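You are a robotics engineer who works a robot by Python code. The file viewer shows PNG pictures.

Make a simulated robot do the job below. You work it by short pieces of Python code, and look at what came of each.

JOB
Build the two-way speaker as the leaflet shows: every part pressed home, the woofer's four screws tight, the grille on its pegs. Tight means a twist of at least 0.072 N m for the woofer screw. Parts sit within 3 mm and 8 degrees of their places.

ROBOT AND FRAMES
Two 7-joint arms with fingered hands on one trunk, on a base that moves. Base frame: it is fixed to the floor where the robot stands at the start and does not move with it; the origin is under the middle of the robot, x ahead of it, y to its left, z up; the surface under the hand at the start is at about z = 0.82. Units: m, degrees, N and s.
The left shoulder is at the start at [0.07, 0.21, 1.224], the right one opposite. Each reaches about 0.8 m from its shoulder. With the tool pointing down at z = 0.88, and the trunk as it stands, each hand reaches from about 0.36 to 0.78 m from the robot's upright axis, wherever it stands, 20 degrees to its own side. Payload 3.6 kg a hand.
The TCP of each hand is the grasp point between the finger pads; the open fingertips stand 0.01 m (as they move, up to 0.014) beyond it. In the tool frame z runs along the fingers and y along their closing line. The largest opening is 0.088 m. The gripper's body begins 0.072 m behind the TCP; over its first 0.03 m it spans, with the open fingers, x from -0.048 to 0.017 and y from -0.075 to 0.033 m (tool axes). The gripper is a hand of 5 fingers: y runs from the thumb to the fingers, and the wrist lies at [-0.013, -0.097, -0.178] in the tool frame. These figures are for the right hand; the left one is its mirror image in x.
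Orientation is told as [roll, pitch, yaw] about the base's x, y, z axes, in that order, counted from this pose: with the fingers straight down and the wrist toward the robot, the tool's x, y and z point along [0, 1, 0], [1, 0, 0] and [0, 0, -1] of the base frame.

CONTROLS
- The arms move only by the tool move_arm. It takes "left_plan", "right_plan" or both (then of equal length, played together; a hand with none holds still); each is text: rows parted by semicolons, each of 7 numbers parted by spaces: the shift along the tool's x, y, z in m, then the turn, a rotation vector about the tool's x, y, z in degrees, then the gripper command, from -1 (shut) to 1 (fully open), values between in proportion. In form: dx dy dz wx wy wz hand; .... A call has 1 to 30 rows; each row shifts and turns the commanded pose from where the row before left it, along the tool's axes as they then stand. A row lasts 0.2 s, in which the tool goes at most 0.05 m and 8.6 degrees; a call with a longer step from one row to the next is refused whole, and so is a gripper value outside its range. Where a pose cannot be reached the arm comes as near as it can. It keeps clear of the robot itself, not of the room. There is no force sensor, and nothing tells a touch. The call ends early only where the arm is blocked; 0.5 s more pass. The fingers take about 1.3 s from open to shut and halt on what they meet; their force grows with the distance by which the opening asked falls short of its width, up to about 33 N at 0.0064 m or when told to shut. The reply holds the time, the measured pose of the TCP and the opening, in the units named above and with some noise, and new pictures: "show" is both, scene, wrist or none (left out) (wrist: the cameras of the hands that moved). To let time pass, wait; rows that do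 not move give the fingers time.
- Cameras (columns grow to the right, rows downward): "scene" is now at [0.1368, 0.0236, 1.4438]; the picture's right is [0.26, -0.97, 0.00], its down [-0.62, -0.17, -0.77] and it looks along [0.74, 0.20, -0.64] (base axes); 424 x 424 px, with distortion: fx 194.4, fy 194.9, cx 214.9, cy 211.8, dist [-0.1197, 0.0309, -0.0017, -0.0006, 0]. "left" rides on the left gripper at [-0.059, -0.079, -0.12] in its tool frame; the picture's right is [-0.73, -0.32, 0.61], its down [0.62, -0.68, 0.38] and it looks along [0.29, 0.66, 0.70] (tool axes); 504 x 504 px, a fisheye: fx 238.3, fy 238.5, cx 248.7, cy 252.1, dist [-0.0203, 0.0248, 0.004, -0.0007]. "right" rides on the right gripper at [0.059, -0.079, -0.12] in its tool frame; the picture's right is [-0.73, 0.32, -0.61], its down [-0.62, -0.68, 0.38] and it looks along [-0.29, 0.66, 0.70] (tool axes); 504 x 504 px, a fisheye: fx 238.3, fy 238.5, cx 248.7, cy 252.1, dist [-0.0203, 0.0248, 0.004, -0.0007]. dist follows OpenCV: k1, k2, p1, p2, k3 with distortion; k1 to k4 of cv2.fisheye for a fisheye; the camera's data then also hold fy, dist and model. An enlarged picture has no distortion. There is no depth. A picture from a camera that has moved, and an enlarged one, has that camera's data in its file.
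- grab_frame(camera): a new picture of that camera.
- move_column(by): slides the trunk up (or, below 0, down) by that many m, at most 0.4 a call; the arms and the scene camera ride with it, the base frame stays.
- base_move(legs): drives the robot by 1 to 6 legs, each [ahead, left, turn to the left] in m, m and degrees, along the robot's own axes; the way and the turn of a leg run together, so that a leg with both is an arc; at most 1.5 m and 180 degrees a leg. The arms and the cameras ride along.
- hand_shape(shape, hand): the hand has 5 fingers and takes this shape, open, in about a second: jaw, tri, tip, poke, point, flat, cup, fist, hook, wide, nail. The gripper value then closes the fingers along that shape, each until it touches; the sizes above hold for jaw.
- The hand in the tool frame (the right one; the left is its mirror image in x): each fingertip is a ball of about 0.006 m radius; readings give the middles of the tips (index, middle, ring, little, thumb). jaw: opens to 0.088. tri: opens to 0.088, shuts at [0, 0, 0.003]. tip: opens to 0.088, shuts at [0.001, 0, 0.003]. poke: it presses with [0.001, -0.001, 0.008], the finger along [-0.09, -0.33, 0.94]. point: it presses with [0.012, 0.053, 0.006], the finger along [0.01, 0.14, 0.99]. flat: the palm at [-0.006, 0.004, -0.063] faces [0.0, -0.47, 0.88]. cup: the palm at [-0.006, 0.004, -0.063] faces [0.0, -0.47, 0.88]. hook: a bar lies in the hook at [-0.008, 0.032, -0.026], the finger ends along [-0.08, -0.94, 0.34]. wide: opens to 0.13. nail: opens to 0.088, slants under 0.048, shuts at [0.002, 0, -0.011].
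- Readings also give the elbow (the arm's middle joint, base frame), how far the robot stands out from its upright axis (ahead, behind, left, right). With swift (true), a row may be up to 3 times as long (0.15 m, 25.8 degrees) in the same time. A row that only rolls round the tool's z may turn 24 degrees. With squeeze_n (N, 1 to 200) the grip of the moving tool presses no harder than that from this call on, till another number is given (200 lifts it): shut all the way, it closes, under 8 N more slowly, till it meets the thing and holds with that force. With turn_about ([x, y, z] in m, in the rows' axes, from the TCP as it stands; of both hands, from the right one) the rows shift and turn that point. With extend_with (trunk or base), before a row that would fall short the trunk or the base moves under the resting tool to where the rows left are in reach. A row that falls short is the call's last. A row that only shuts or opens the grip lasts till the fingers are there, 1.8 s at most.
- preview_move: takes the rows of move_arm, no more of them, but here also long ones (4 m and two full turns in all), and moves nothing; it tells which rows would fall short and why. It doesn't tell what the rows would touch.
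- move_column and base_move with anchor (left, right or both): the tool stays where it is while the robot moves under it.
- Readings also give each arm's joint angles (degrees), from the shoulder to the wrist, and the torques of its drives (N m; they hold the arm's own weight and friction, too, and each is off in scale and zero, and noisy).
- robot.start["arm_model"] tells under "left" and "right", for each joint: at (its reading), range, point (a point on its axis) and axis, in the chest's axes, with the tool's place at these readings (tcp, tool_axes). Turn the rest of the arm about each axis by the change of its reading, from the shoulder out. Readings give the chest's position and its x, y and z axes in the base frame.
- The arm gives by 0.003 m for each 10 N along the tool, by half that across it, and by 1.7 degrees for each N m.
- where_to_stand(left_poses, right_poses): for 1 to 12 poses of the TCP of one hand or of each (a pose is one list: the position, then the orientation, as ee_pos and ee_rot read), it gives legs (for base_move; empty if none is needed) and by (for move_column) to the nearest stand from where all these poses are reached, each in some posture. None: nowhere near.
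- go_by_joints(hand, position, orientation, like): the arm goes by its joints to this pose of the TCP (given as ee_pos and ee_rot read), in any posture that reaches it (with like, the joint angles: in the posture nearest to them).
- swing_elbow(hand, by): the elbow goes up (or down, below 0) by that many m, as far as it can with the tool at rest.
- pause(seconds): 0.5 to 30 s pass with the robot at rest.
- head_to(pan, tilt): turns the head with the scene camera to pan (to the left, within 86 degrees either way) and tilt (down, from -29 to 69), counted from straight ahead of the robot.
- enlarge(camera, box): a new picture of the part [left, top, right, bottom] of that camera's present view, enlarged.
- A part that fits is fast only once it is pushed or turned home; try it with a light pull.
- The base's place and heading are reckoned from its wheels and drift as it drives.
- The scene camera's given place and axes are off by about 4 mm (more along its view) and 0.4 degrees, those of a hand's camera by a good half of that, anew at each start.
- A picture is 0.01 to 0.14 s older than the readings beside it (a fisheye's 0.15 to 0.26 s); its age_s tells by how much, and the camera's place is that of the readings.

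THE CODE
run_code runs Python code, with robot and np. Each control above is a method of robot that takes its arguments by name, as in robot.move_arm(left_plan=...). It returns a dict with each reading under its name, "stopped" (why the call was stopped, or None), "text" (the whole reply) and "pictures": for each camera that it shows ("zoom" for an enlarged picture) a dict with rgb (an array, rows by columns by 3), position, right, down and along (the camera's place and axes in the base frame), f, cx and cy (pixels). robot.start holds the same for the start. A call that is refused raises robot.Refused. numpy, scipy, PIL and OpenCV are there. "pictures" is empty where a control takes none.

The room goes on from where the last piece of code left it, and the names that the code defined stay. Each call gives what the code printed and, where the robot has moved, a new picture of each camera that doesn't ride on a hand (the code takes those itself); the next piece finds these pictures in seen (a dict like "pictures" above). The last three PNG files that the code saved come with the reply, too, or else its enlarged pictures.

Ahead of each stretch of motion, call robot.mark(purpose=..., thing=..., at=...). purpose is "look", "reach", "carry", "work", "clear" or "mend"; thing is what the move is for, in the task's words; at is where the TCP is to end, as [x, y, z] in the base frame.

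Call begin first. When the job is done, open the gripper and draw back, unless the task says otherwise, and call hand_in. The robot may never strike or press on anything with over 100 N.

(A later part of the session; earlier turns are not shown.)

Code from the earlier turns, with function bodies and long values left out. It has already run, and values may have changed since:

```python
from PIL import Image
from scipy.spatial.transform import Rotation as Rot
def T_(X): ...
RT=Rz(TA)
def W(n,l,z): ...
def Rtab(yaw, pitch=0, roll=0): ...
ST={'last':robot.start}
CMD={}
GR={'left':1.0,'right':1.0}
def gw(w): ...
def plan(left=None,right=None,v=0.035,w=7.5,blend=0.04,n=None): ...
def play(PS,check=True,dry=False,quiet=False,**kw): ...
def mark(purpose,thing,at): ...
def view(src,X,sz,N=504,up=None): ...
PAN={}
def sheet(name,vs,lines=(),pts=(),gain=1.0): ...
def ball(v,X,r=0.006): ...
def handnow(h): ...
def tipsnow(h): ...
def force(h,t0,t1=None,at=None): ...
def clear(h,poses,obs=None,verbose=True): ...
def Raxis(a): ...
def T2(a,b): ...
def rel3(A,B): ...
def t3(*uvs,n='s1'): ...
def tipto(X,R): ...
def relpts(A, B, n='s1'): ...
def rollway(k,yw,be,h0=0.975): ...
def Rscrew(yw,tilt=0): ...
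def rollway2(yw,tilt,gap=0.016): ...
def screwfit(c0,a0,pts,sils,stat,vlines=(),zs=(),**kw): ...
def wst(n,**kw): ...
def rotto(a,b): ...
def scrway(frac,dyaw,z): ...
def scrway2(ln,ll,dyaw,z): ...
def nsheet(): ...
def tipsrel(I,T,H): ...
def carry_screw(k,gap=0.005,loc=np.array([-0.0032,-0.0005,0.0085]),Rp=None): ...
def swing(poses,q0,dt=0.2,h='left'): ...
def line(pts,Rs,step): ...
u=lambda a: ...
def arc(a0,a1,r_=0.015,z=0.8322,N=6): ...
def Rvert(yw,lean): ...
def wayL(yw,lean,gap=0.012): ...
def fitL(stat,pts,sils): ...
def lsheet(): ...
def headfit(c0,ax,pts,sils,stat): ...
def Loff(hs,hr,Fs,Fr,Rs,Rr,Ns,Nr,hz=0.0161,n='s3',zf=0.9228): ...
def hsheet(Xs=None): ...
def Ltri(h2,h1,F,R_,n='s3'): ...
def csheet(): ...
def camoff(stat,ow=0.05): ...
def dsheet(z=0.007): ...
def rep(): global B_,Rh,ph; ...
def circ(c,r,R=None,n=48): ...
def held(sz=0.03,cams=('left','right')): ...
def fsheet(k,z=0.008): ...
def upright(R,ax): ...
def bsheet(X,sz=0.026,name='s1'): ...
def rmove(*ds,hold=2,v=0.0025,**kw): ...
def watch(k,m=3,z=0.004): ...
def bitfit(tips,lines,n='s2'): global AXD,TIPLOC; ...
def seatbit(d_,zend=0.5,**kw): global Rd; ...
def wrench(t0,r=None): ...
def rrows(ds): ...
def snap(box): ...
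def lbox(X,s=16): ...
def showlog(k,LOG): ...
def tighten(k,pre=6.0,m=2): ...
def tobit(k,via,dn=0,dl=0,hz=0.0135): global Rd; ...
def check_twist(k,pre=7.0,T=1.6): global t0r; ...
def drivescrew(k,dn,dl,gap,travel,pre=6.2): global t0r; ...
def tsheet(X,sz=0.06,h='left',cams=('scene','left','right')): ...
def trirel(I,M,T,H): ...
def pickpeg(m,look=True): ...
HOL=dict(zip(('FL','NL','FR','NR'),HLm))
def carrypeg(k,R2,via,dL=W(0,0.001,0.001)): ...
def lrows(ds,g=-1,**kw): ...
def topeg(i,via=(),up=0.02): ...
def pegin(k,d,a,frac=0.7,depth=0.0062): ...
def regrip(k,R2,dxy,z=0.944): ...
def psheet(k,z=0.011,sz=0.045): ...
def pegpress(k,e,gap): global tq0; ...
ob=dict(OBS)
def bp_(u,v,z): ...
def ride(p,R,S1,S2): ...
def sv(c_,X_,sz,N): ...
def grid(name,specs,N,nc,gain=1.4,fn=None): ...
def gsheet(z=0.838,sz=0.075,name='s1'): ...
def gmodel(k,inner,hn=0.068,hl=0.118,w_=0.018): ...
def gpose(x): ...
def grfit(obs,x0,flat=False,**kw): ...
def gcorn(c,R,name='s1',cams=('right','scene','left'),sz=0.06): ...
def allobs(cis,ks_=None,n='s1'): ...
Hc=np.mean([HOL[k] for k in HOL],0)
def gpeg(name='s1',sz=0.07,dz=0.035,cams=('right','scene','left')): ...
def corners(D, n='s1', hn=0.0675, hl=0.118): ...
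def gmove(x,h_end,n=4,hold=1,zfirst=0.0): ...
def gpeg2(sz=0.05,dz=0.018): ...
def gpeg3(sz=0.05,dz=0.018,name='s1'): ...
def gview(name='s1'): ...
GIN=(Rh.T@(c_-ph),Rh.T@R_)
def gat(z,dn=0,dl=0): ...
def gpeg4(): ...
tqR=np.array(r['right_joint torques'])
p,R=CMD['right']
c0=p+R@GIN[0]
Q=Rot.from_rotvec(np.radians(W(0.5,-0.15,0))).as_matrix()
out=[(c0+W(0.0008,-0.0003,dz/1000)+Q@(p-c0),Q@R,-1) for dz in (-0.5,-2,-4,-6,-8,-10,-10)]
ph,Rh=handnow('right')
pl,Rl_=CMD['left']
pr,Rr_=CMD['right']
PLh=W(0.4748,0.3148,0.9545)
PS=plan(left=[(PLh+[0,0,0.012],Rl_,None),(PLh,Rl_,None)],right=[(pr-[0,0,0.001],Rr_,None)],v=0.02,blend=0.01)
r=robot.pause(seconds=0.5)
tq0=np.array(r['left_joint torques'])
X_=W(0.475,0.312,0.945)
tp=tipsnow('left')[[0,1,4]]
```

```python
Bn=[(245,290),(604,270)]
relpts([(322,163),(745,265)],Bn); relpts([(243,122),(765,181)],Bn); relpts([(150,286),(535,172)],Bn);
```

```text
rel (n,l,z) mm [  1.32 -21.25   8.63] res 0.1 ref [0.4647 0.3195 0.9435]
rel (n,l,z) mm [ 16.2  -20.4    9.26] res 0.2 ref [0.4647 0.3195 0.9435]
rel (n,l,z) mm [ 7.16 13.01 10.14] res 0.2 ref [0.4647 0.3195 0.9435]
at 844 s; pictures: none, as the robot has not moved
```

```python
gl=GR['left']
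r=lrows([(0.8,0,-2,gl),(1.2,0,-5,gl),(1.2,0,-8,gl),(1.2,0,-10,gl),(1.2,0,-10,gl)]); print(force('left',tq0),r['left_fingertips'])
p,R=CMD['right']
mark('clear','grille',p+[0,0,0.026])
rows=[((0.8,0,0),0.0615),((1.8,0,0.3),0.0615),((2,0,2),0.0615),((2,0,4),0.065),((2,0,6),0.065),((2,0,8),0.0685),((2,0,10),0.0685),((2,0,11),0.0685)]
r=play({'right':[(p+W(*np.array(d_)/1000),R,gw(w_)) for d_,w_ in rows]},check=False); r=robot.pause(seconds=0.5); ST['last']=r
print(force('left',tq0),force('right',tqR),r['right_fingertips'])
tp=tipsnow('right'); X0=tp[[0,1]].mean(0); X1=tp[4]
grid('s1',[('right',X0,0.06),('right',X1,0.06),('left',X1,0.08),('left',HOL['NL']+[0,0,0.014],0.05),('scene',HOL['NL']+[0,0,0.014],0.05),('scene',HOL['NR']+[0,0,0.014],0.05)],420,3,gain=1.3)
```

```text
(array([  1.6,  -8.1, -19.2]), array([ 0.2 ,  0.19, -0.21,  0.06,  0.03,  0.03, -0.  ])) [[-0.0067, 0.0122, 0.0017], [0.008, 0.0118, 0.0017], [0.0215, -0.0054, -0.049], [0.0302, -0.0057, -0.0534], [-0.0012, -0.0147, 0.0016]]
right T [0.4727 0.2155 0.9451] err mm [-0.7 -0.9  0.8] deg [ 0.1 -0.3  0.3] w 0.0693 q [  95   17 -121  106   50  -69  101] elb [ 0.35 -0.03  1.27]
(array([  1.8,  -3.5, -20.6]), array([ 0.25,  0.15, -0.2 ,  0.13,  0.03,  0.02, -0.05])) (array([ 1.8,  0.3, -3.5]), array([-0.11, -1.13, -0.15,  0.1 , -0.05, -0.11,  0.05])) [[0.0054, 0.038, 0.004], [-0.01, 0.0391, 0.0031], [-0.0231, 0.0359, -0.0004], [-0.0345, 0.0361, -0.0111], [0.0003, -0.0357, 0.0035]]
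at 849 s; pictures: scene, s1.png
```

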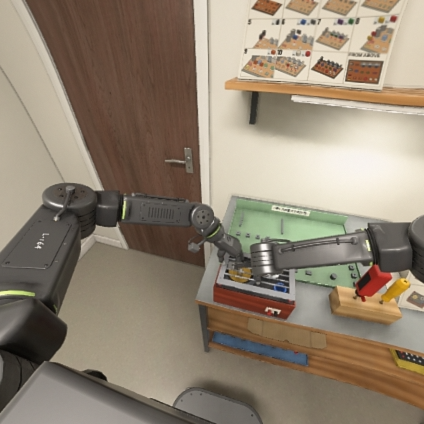

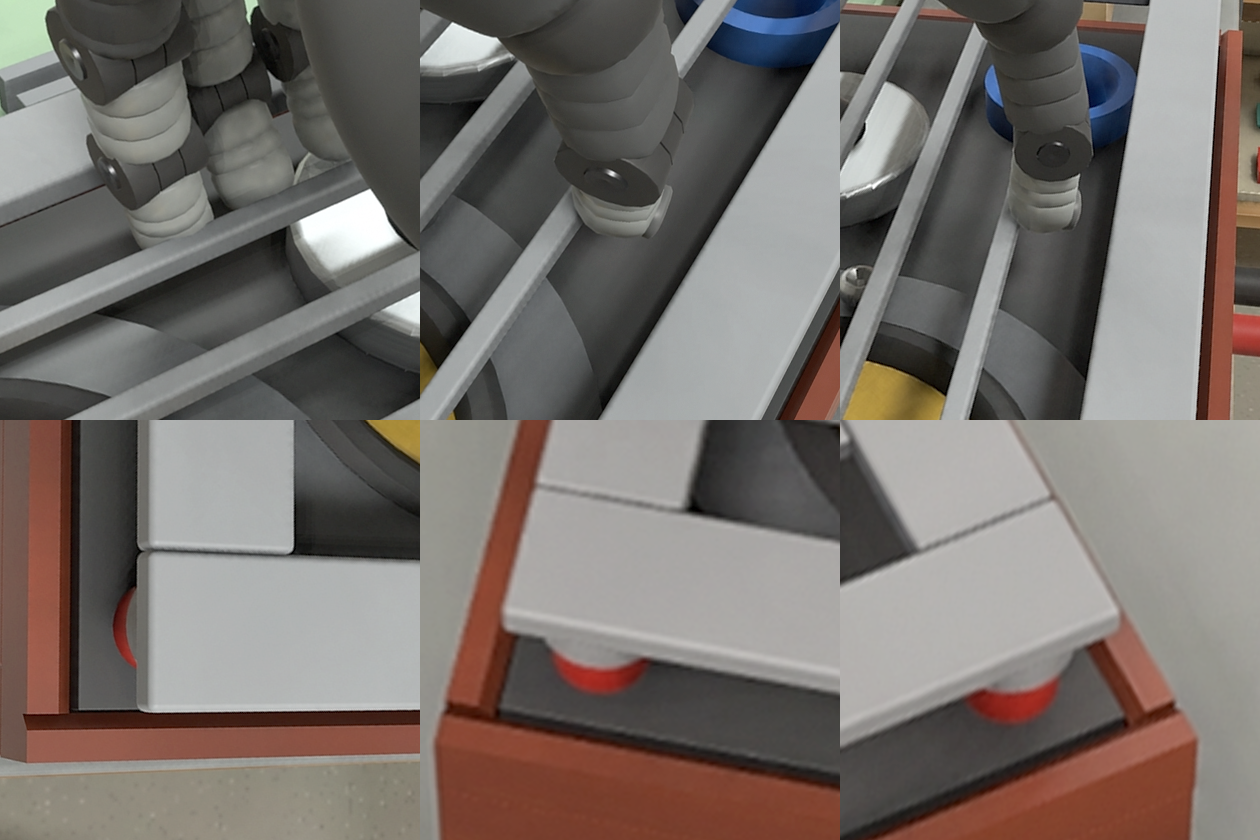

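```python
p,R=CMD['right']; Rr_=Rtab(-0.4)
mark('work','grille',W(0.4745,0.1135,0.95))
r=play({'right':[(p+[0,0,z_],R,GR['right']) for z_ in (0.004,0.010,0.016,0.018)]},quiet=True,check=False)
grid('s2',[('right',X0,0.06),('left',X1,0.08),('scene',HOL['NR']+[0,0,0.014],0.05)],420,3,gain=1.3)
v_=PAN['s2'][0][2]; print(force('right',tqR),r['right_fingertips'])
```

```text
(array([-0.3,  0.4, -1. ]), array([-0.24, -0.64,  0.17, -0.3 ,  0.04, -0.06, -0.01])) [[0.0057, 0.0398, 0.0025], [-0.0096, 0.0408, 0.0042], [-0.023, 0.041, -0.0007], [-0.0357, 0.0376, -0.0108], [-0.0006, -0.0406, 0.0031]]
at 851 s; pictures: scene, s2.png
```

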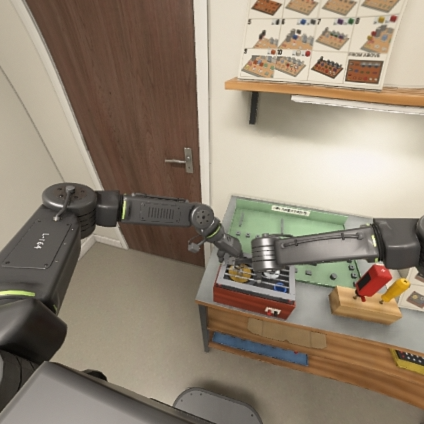

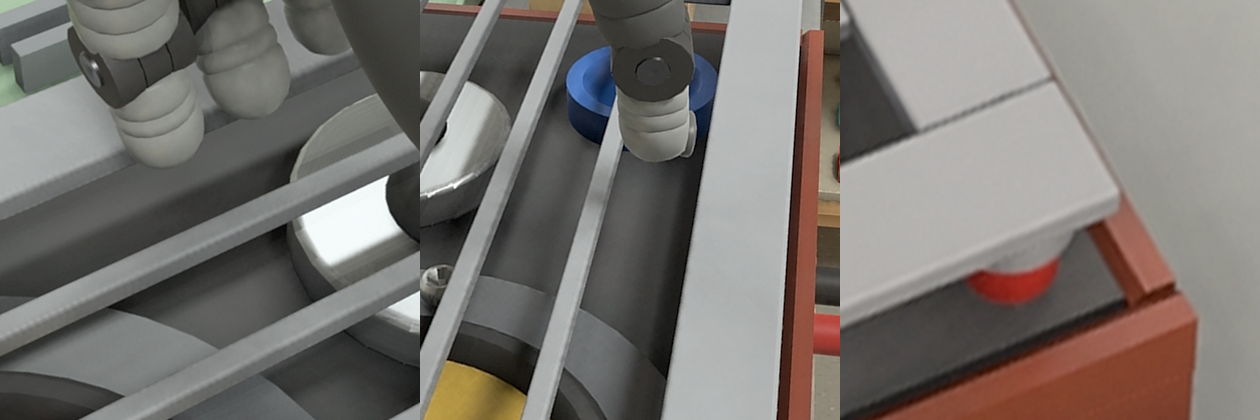

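```python
PR=W(0.4745,0.1130,0.9545)
PS=plan(right=[(PR+W(0,0.025,0.007),Rr_,gw(0.012)),(PR,Rr_,gw(0.006))],v=0.018,blend=0.02); PS['right']+=[PS['right'][-1]]
r=play(PS); r=robot.pause(seconds=0.5); ST['last']=r; print(r['right_fingertips']); tqR=np.array(r['right_joint torques'])
tp=tipsnow('right'); X2=W(0.475,0.11,0.945); print((tp@RT).round(4))
grid('s1',[('right',X2,0.07),('left',X2,0.07),('scene',X2,0.07),('right',HOL['NR']+[0,0,0.014],0.05),('scene',HOL['NL']+[0,0,0.014],0.05),('scene',HOL['NR']+[0,0,0.014],0.05)],420,3,gain=1.3,fn=lambda v_:[ball(v_,X__) for X__ in tp])
```

```text
right T [0.4749 0.1116 0.955 ] err mm [ 0.4 -1.4  0.5] deg [-0.1 -0.3 -0. ] w 0.0045 q [  98   38 -126  118   38  -61  102] elb [ 0.3  -0.14  1.28]
[[0.005, 0.0089, 0.0027], [-0.009, 0.0088, 0.002], [-0.0237, 0.0101, -0.0009], [-0.036, 0.0115, -0.0102], [0.0003, -0.01, 0.0026]]
[[0.4831 0.1196 0.9511]
 [0.483  0.1056 0.9518]
 [0.4842 0.0909 0.9547]
 [0.4855 0.0786 0.964 ]
 [0.4642 0.115  0.9511]]
at 854 s; pictures: scene, s1.png
```

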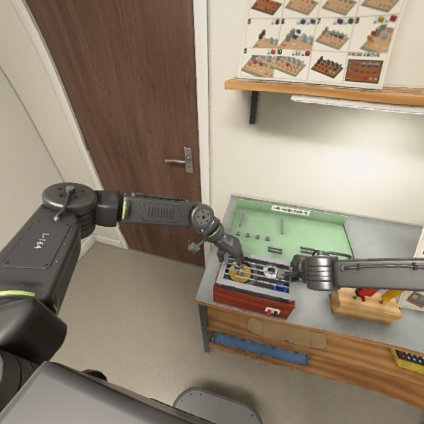

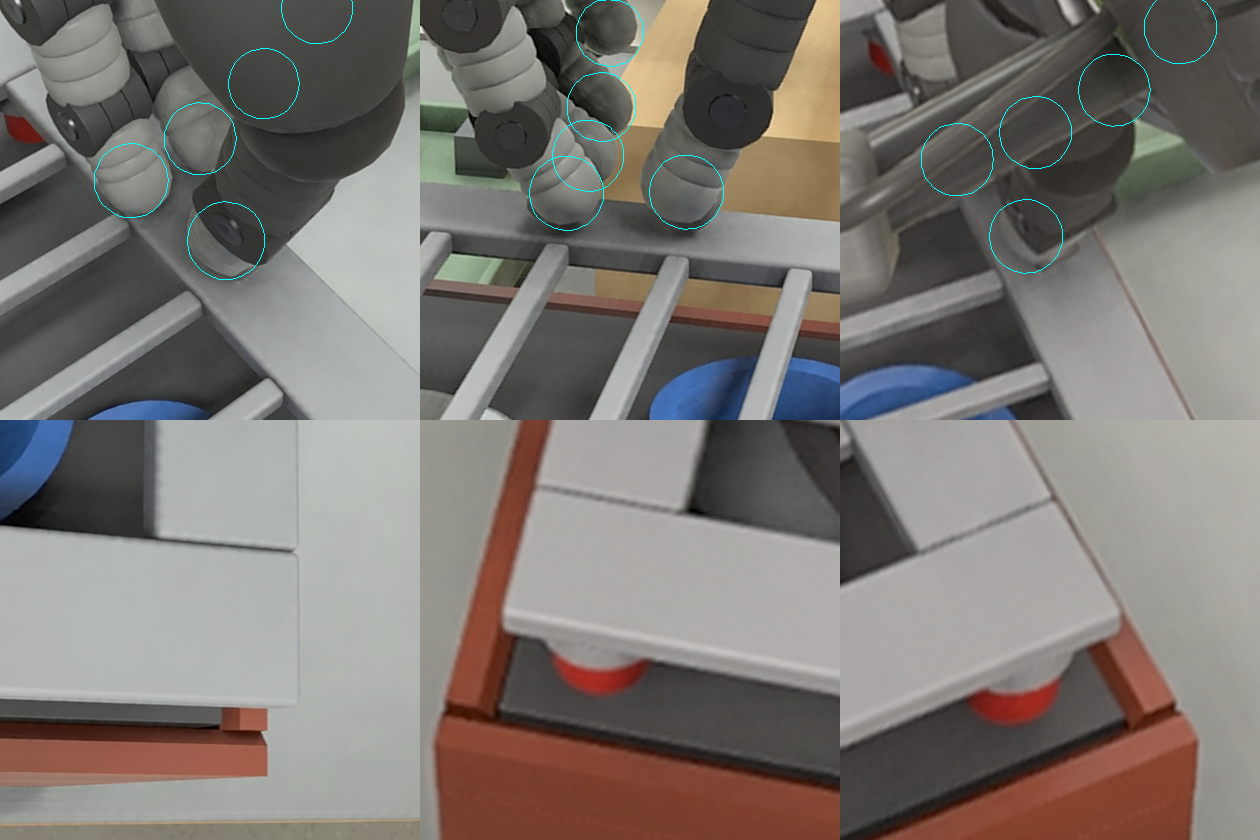

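```python
pl,Rl_=CMD['left']; pr,Rr_=CMD['right']; gl,gr=GR['left'],GR['right']
dr=[(-0.8,-2),(-1.2,-5),(-1.2,-8),(-1.2,-11),(-1.2,-13.5),(-1.2,-15.5),(-1.2,-15.5)]; dl=[0,0,-1,-2,-3,-4,-4]
r=play({'left':[(pl+[0,0,b_/1000],Rl_,gl) for b_ in dl],'right':[(pr+W(0,a_/1000,b_/1000),Rr_,gr) for a_,b_ in dr]},squeeze_n=28)
r=robot.pause(seconds=0.5); ST['last']=r; print(force('left',tq0),force('right',tqR),r['left_fingertips'],r['right_fingertips'])
def gfin(name='s1'):
    grid(name,[('right',X2,0.07),('left',W(0.475,0.312,0.945),0.07),('left',HOL['FL']+[0,0,0.014],0.05),('left',HOL['NL']+[0,0,0.014],0.05),('scene',HOL['NL']+[0,0,0.014],0.05),('scene',HOL['NR']+[0,0,0.014],0.05)],420,3,gain=1.3)
gfin()
```

```text
left T [0.4729 0.3138 0.9525] err mm [-3.1 -1.  12. ] deg [ 0.6 -0.6  0.3] w 0.0243 q [  87   37 -110   92  116  -40  -50] elb [0.31 0.62 1.24]
right T [0.4736 0.1133 0.9533] err mm [-0.9  1.5 14.3] deg [ 0.1 -0.7  0. ] w 0.0069 q [  98   38 -125  117   37  -60  102] elb [ 0.3  -0.14  1.28]
(array([ -1.1,  -3.8, -25.1]), array([-0.1 ,  0.44, -0.21, -0.26,  0.15,  0.05, -0.02])) (array([  1.9,   1.3, -28.6]), array([-0.02,  0.31, -0.29,  0.38, -0.15,  0.04, -0.07])) [[-0.0066, 0.0166, 0.0033], [0.0075, 0.0166, 0.0032], [0.0214, -0.0064, -0.0468], [0.0309, -0.0068, -0.0515], [0.0012, -0.0163, 0.0035]] [[0.005, 0.0089, 0.0027], [-0.0087, 0.0089, 0.0026], [-0.0237, 0.0101, -0.0009], [-0.036, 0.0115, -0.0102], [0.0003, -0.01, 0.0026]]
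at 856 s; pictures: scene, s1.png
```

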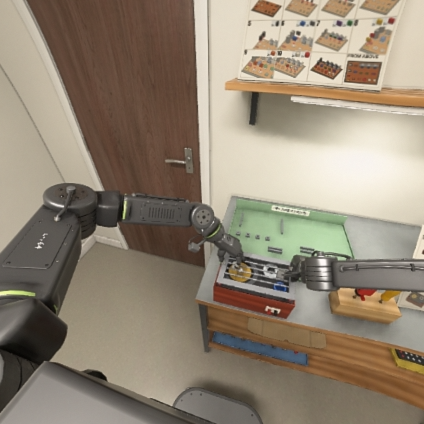

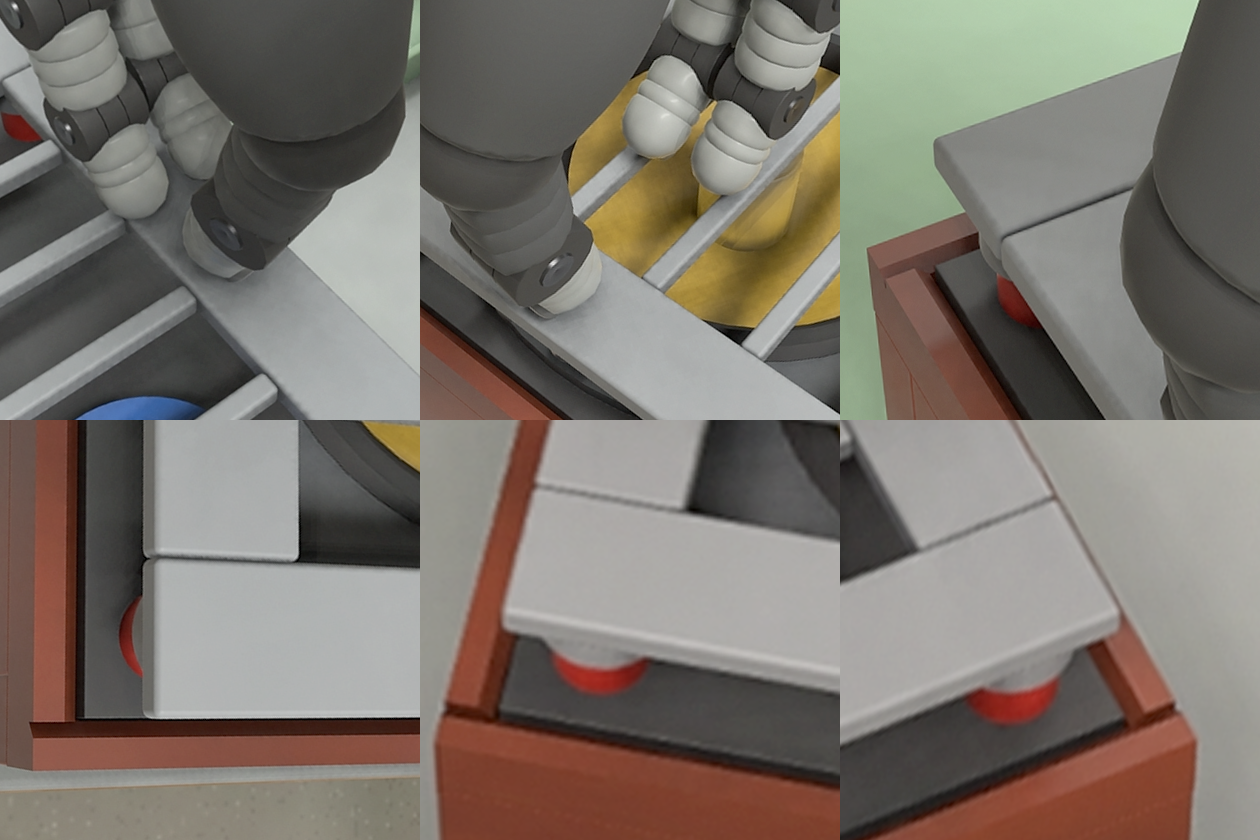

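```python
pl,Rl_=CMD['left']; pr,Rr_=CMD['right']
LF=(W(0.43,0.46,0.995),Rtab(-45,12)); RF=(W(0.41,0.02,1.03),Rtab(20,5))
mark('clear','grille',RF[0])
PS=plan(left=[(pl+[0,0,0.035],Rl_,gl),(pl+W(-0.01,0.04,0.055),Rtab(-78,3),gw(0.05)),(LF[0],LF[1],1.0)],right=[(pr+[0,0,0.037],Rr_,gr),(pr+W(-0.015,-0.025,0.065),Rtab(5,1),gw(0.04)),(RF[0],RF[1],1.0)],v=0.02,w=6,blend=0.012)
for h in PS: PS[h]+=[PS[h][-1]]
print(clear('right',PS['right'],ob)); 
for a_,b_ in zip(PS['right'],PS['left']): print(T_(a_[0]),round(float(a_[2]),2),T_(b_[0]),round(float(b_[2]),2))
r=play(PS,squeeze_n=200); r=robot.pause(seconds=1.0); ST['last']=r; print(r['left_width'],r['right_width'])
grid('s1',[(c__,HOL[k]+[0,0,0.014],0.05) for c__,k in (('left','FL'),('left','NL'),('left','NR'),('left','FR'),('scene','NL'),('scene','NR'))],420,3,gain=1.3)
sheet('s2',[view('scene',Hc+[0,0,0.0],0.30,N=1008)],gain=1.3)
Image.fromarray(robot.enlarge(camera='scene',box=[180,150,424,394])['pictures']['zoom']['rgb']).resize((848,848)).save('s3.png')
```

```text
({'red': (np.float64(0.094), 'palm'), 'yellow': (np.float64(0.177), 'palm'), 'leaflet': (np.float64(0.26), 'fore'), 'block': (np.float64(0.177), 'palm'), 'cab': (np.float64(0.072), 'palm')}, array([ 64.,  77., -76., 136.,  47., -55.,  50.]), array([ 0.13, -0.26,  1.23]))
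[0.4745 0.1118 0.9443] -0.86 [0.476  0.3148 0.9467] -0.5
[0.4745 0.1118 0.9603] -0.86 [0.476  0.3149 0.9652] -0.5
[0.4732 0.1096 0.9759] -0.8 [0.4737 0.3241 0.9801] -0.35
[0.4682 0.1014 0.9877] -0.54 [0.4696 0.3403 0.9883] -0.09
[0.4627 0.0923 0.9978] -0.26 [0.4651 0.357  0.9946] 0.14
[0.4552 0.0811 1.006 ] -0.0 [0.4593 0.3744 0.9954] 0.3
[0.4463 0.0689 1.011 ] 0.2 [0.4534 0.3915 0.9953] 0.44
[0.4372 0.0567 1.0157] 0.4 [0.4476 0.4086 0.9952] 0.58
[0.4281 0.0445 1.0205] 0.6 [0.4417 0.4257 0.9952] 0.72
[0.4191 0.0322 1.0252] 0.8 [0.4359 0.4429 0.9951] 0.86
[0.4123 0.0231 1.0288] 0.95 [0.4315 0.4557 0.995 ] 0.96
[0.41 0.02 1.03] 1.0 [0.43  0.46  0.995] 1.0
[0.41 0.02 1.03] 1.0 [0.43  0.46  0.995] 1.0
left T [0.4296 0.458  0.9946] err mm [-0.4 -2.  -0.4] deg [-0.2 -0.2  0.2] w 0.0828 q [  98   76 -122  123   69  -20   10] elb [0.14 0.74 1.26]
right T [0.4091 0.0196 1.0296] err mm [-0.9 -0.4 -0.4] deg [ 0.3 -0.1 -0.1] w 0.0812 q [ 108   77 -124  137   44  -47   59] elb [ 0.14 -0.26  1.28]
0.0828 0.0812
at 867 s; pictures: scene, s1.png, s2.png, s3.png
```

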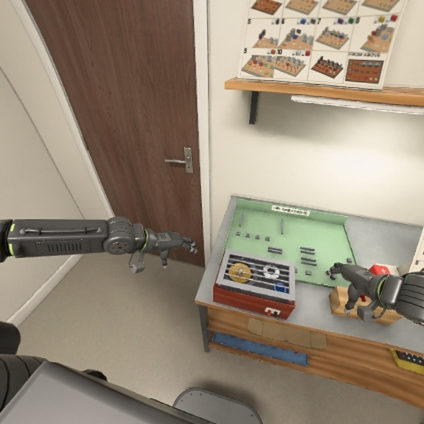

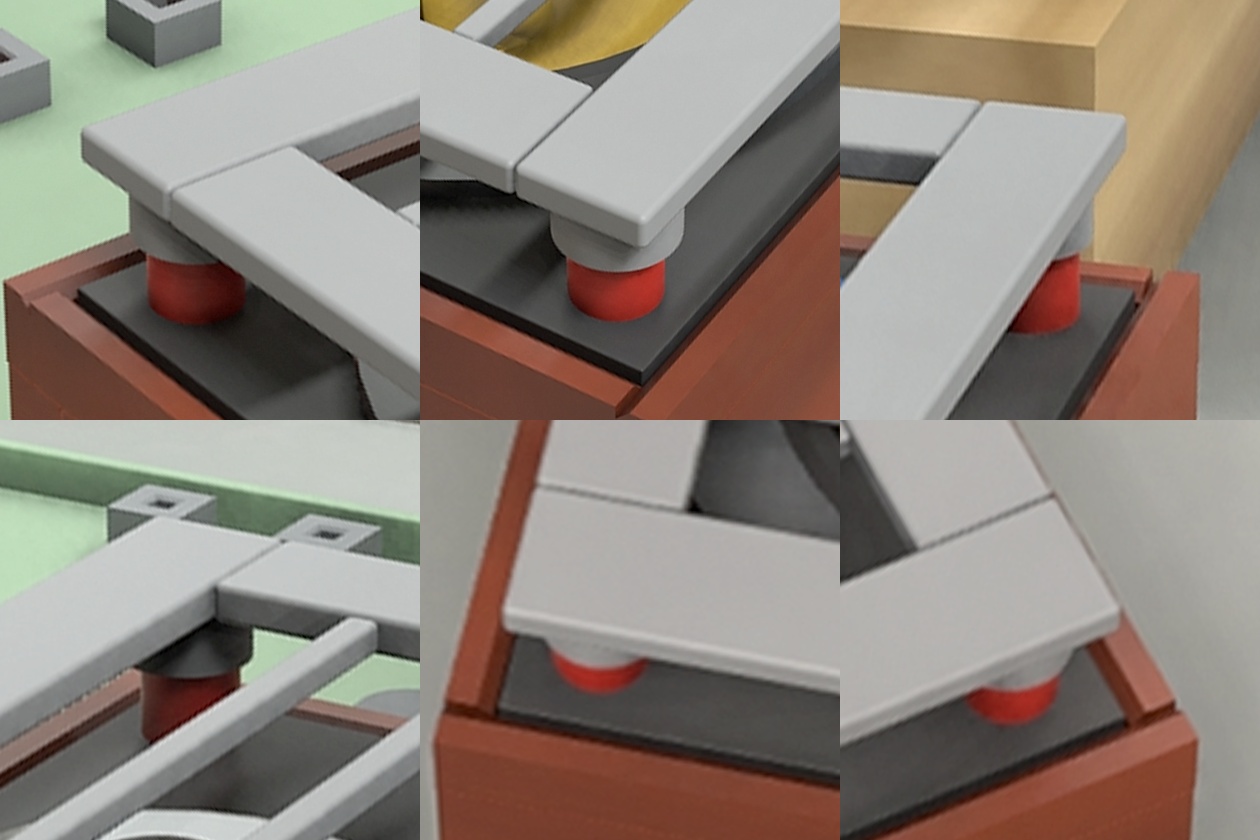

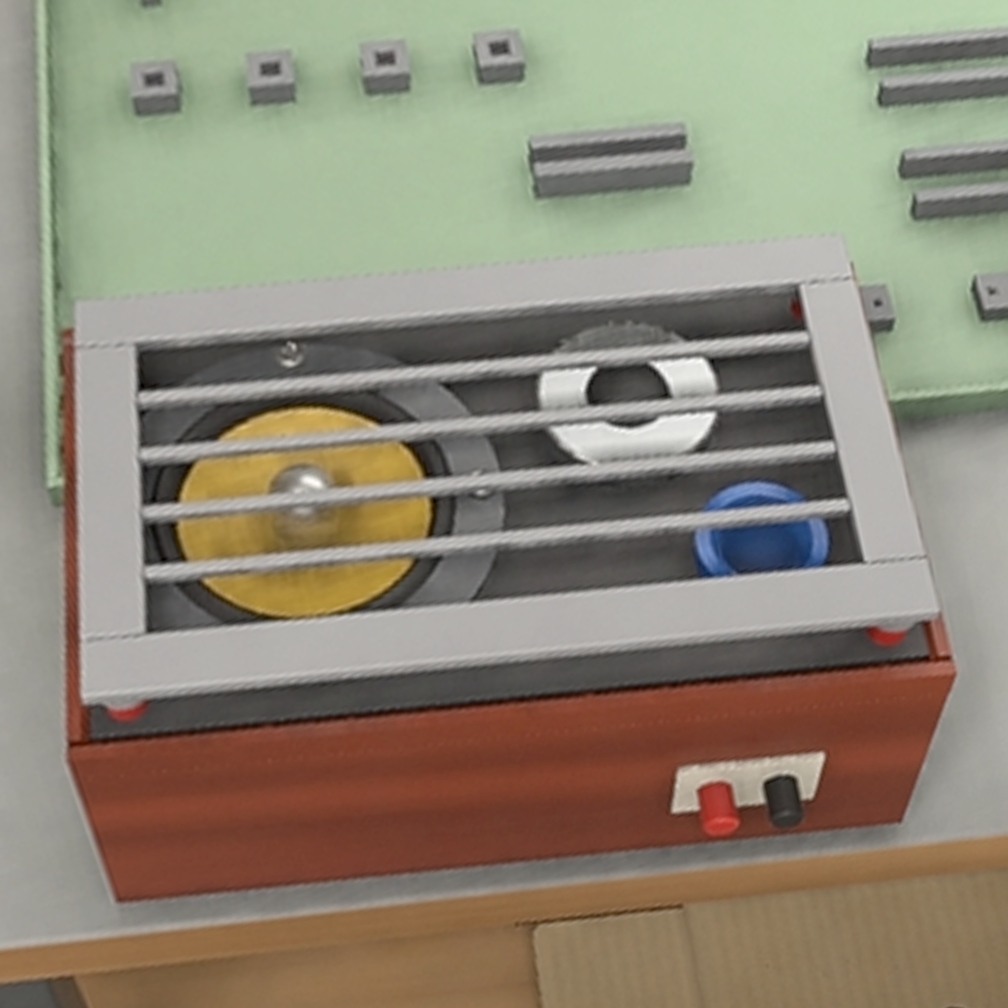

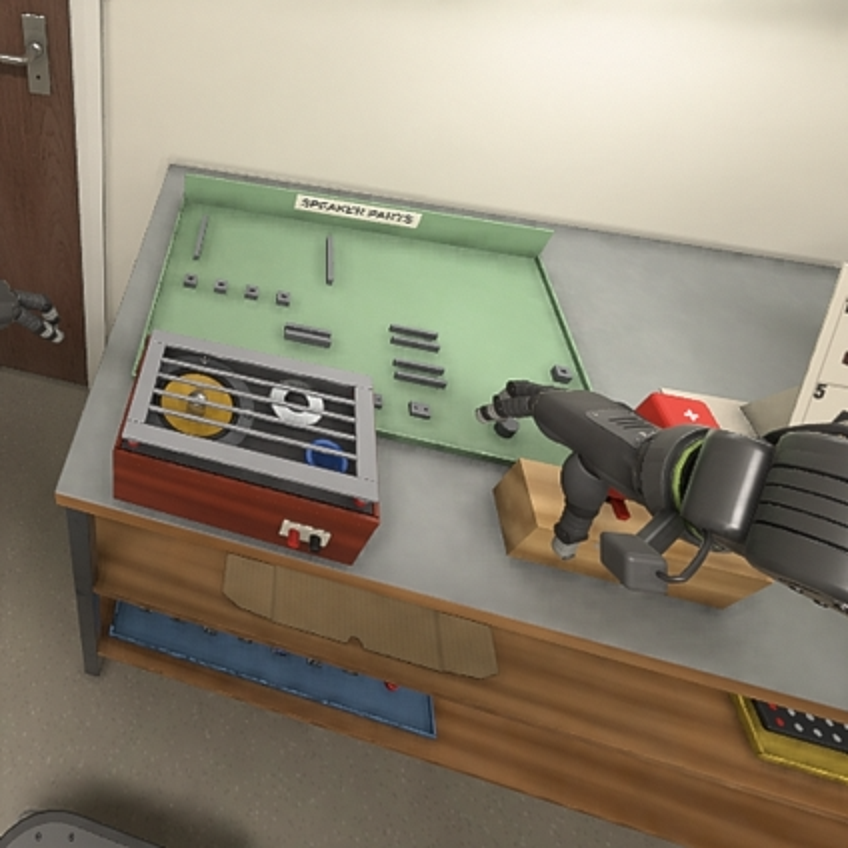

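```python
wc=W(0.475,0.274,0.924)
specs=[('left',wc+W(dn_,dl_,0),0.04) for dn_,dl_ in ((-0.055,0),(0,0.055),(0.055,0),(0,-0.055))]+[('left',W(0.487,-0.15,0.95),0.3),('right',Hc,0.3),('scene',wc+W(0.055,0,0),0.04),('scene',wc+W(0,-0.055,0),0.04)]
grid('s1',specs,336,4,gain=1.4)
Image.fromarray(robot.grab_frame(camera='left')['pictures']['left']['rgb']).resize((1008,1008)).save('s2.png')
```

```text
at 872 s; pictures: s1.png, s2.png
```

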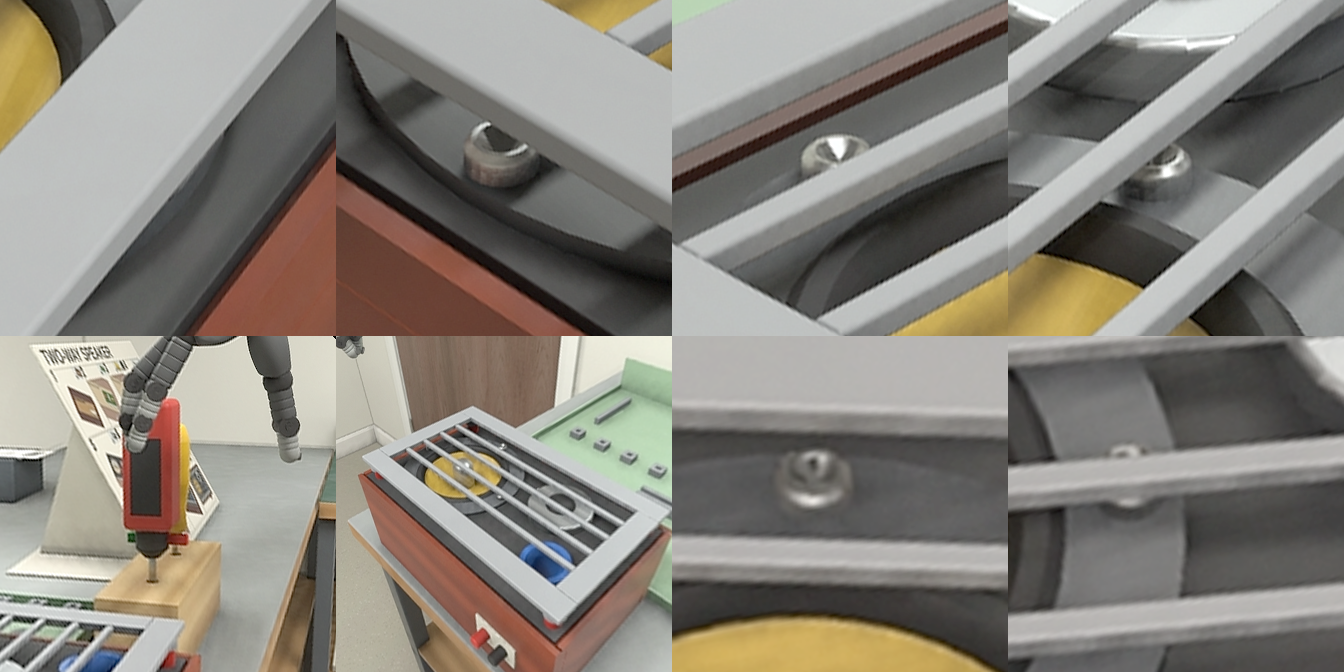

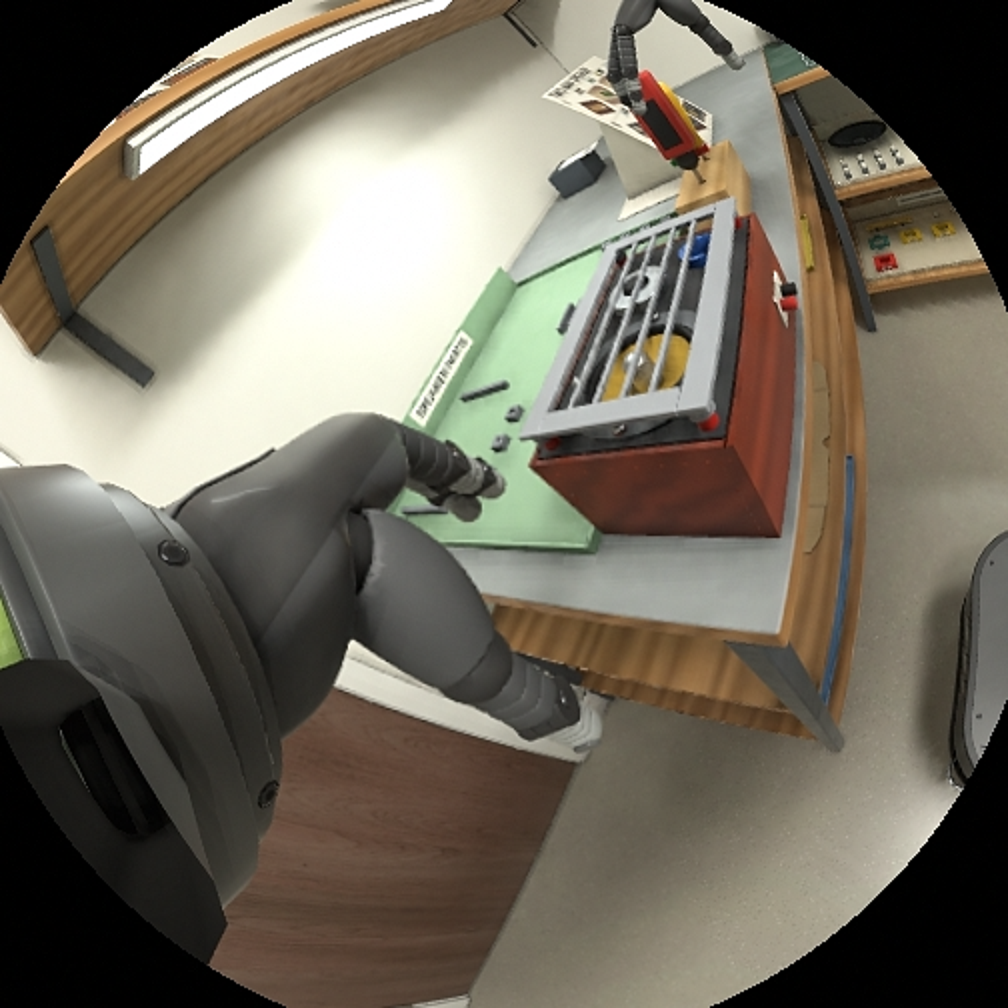

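Request:
hand_in()

```text
Handed in.
```

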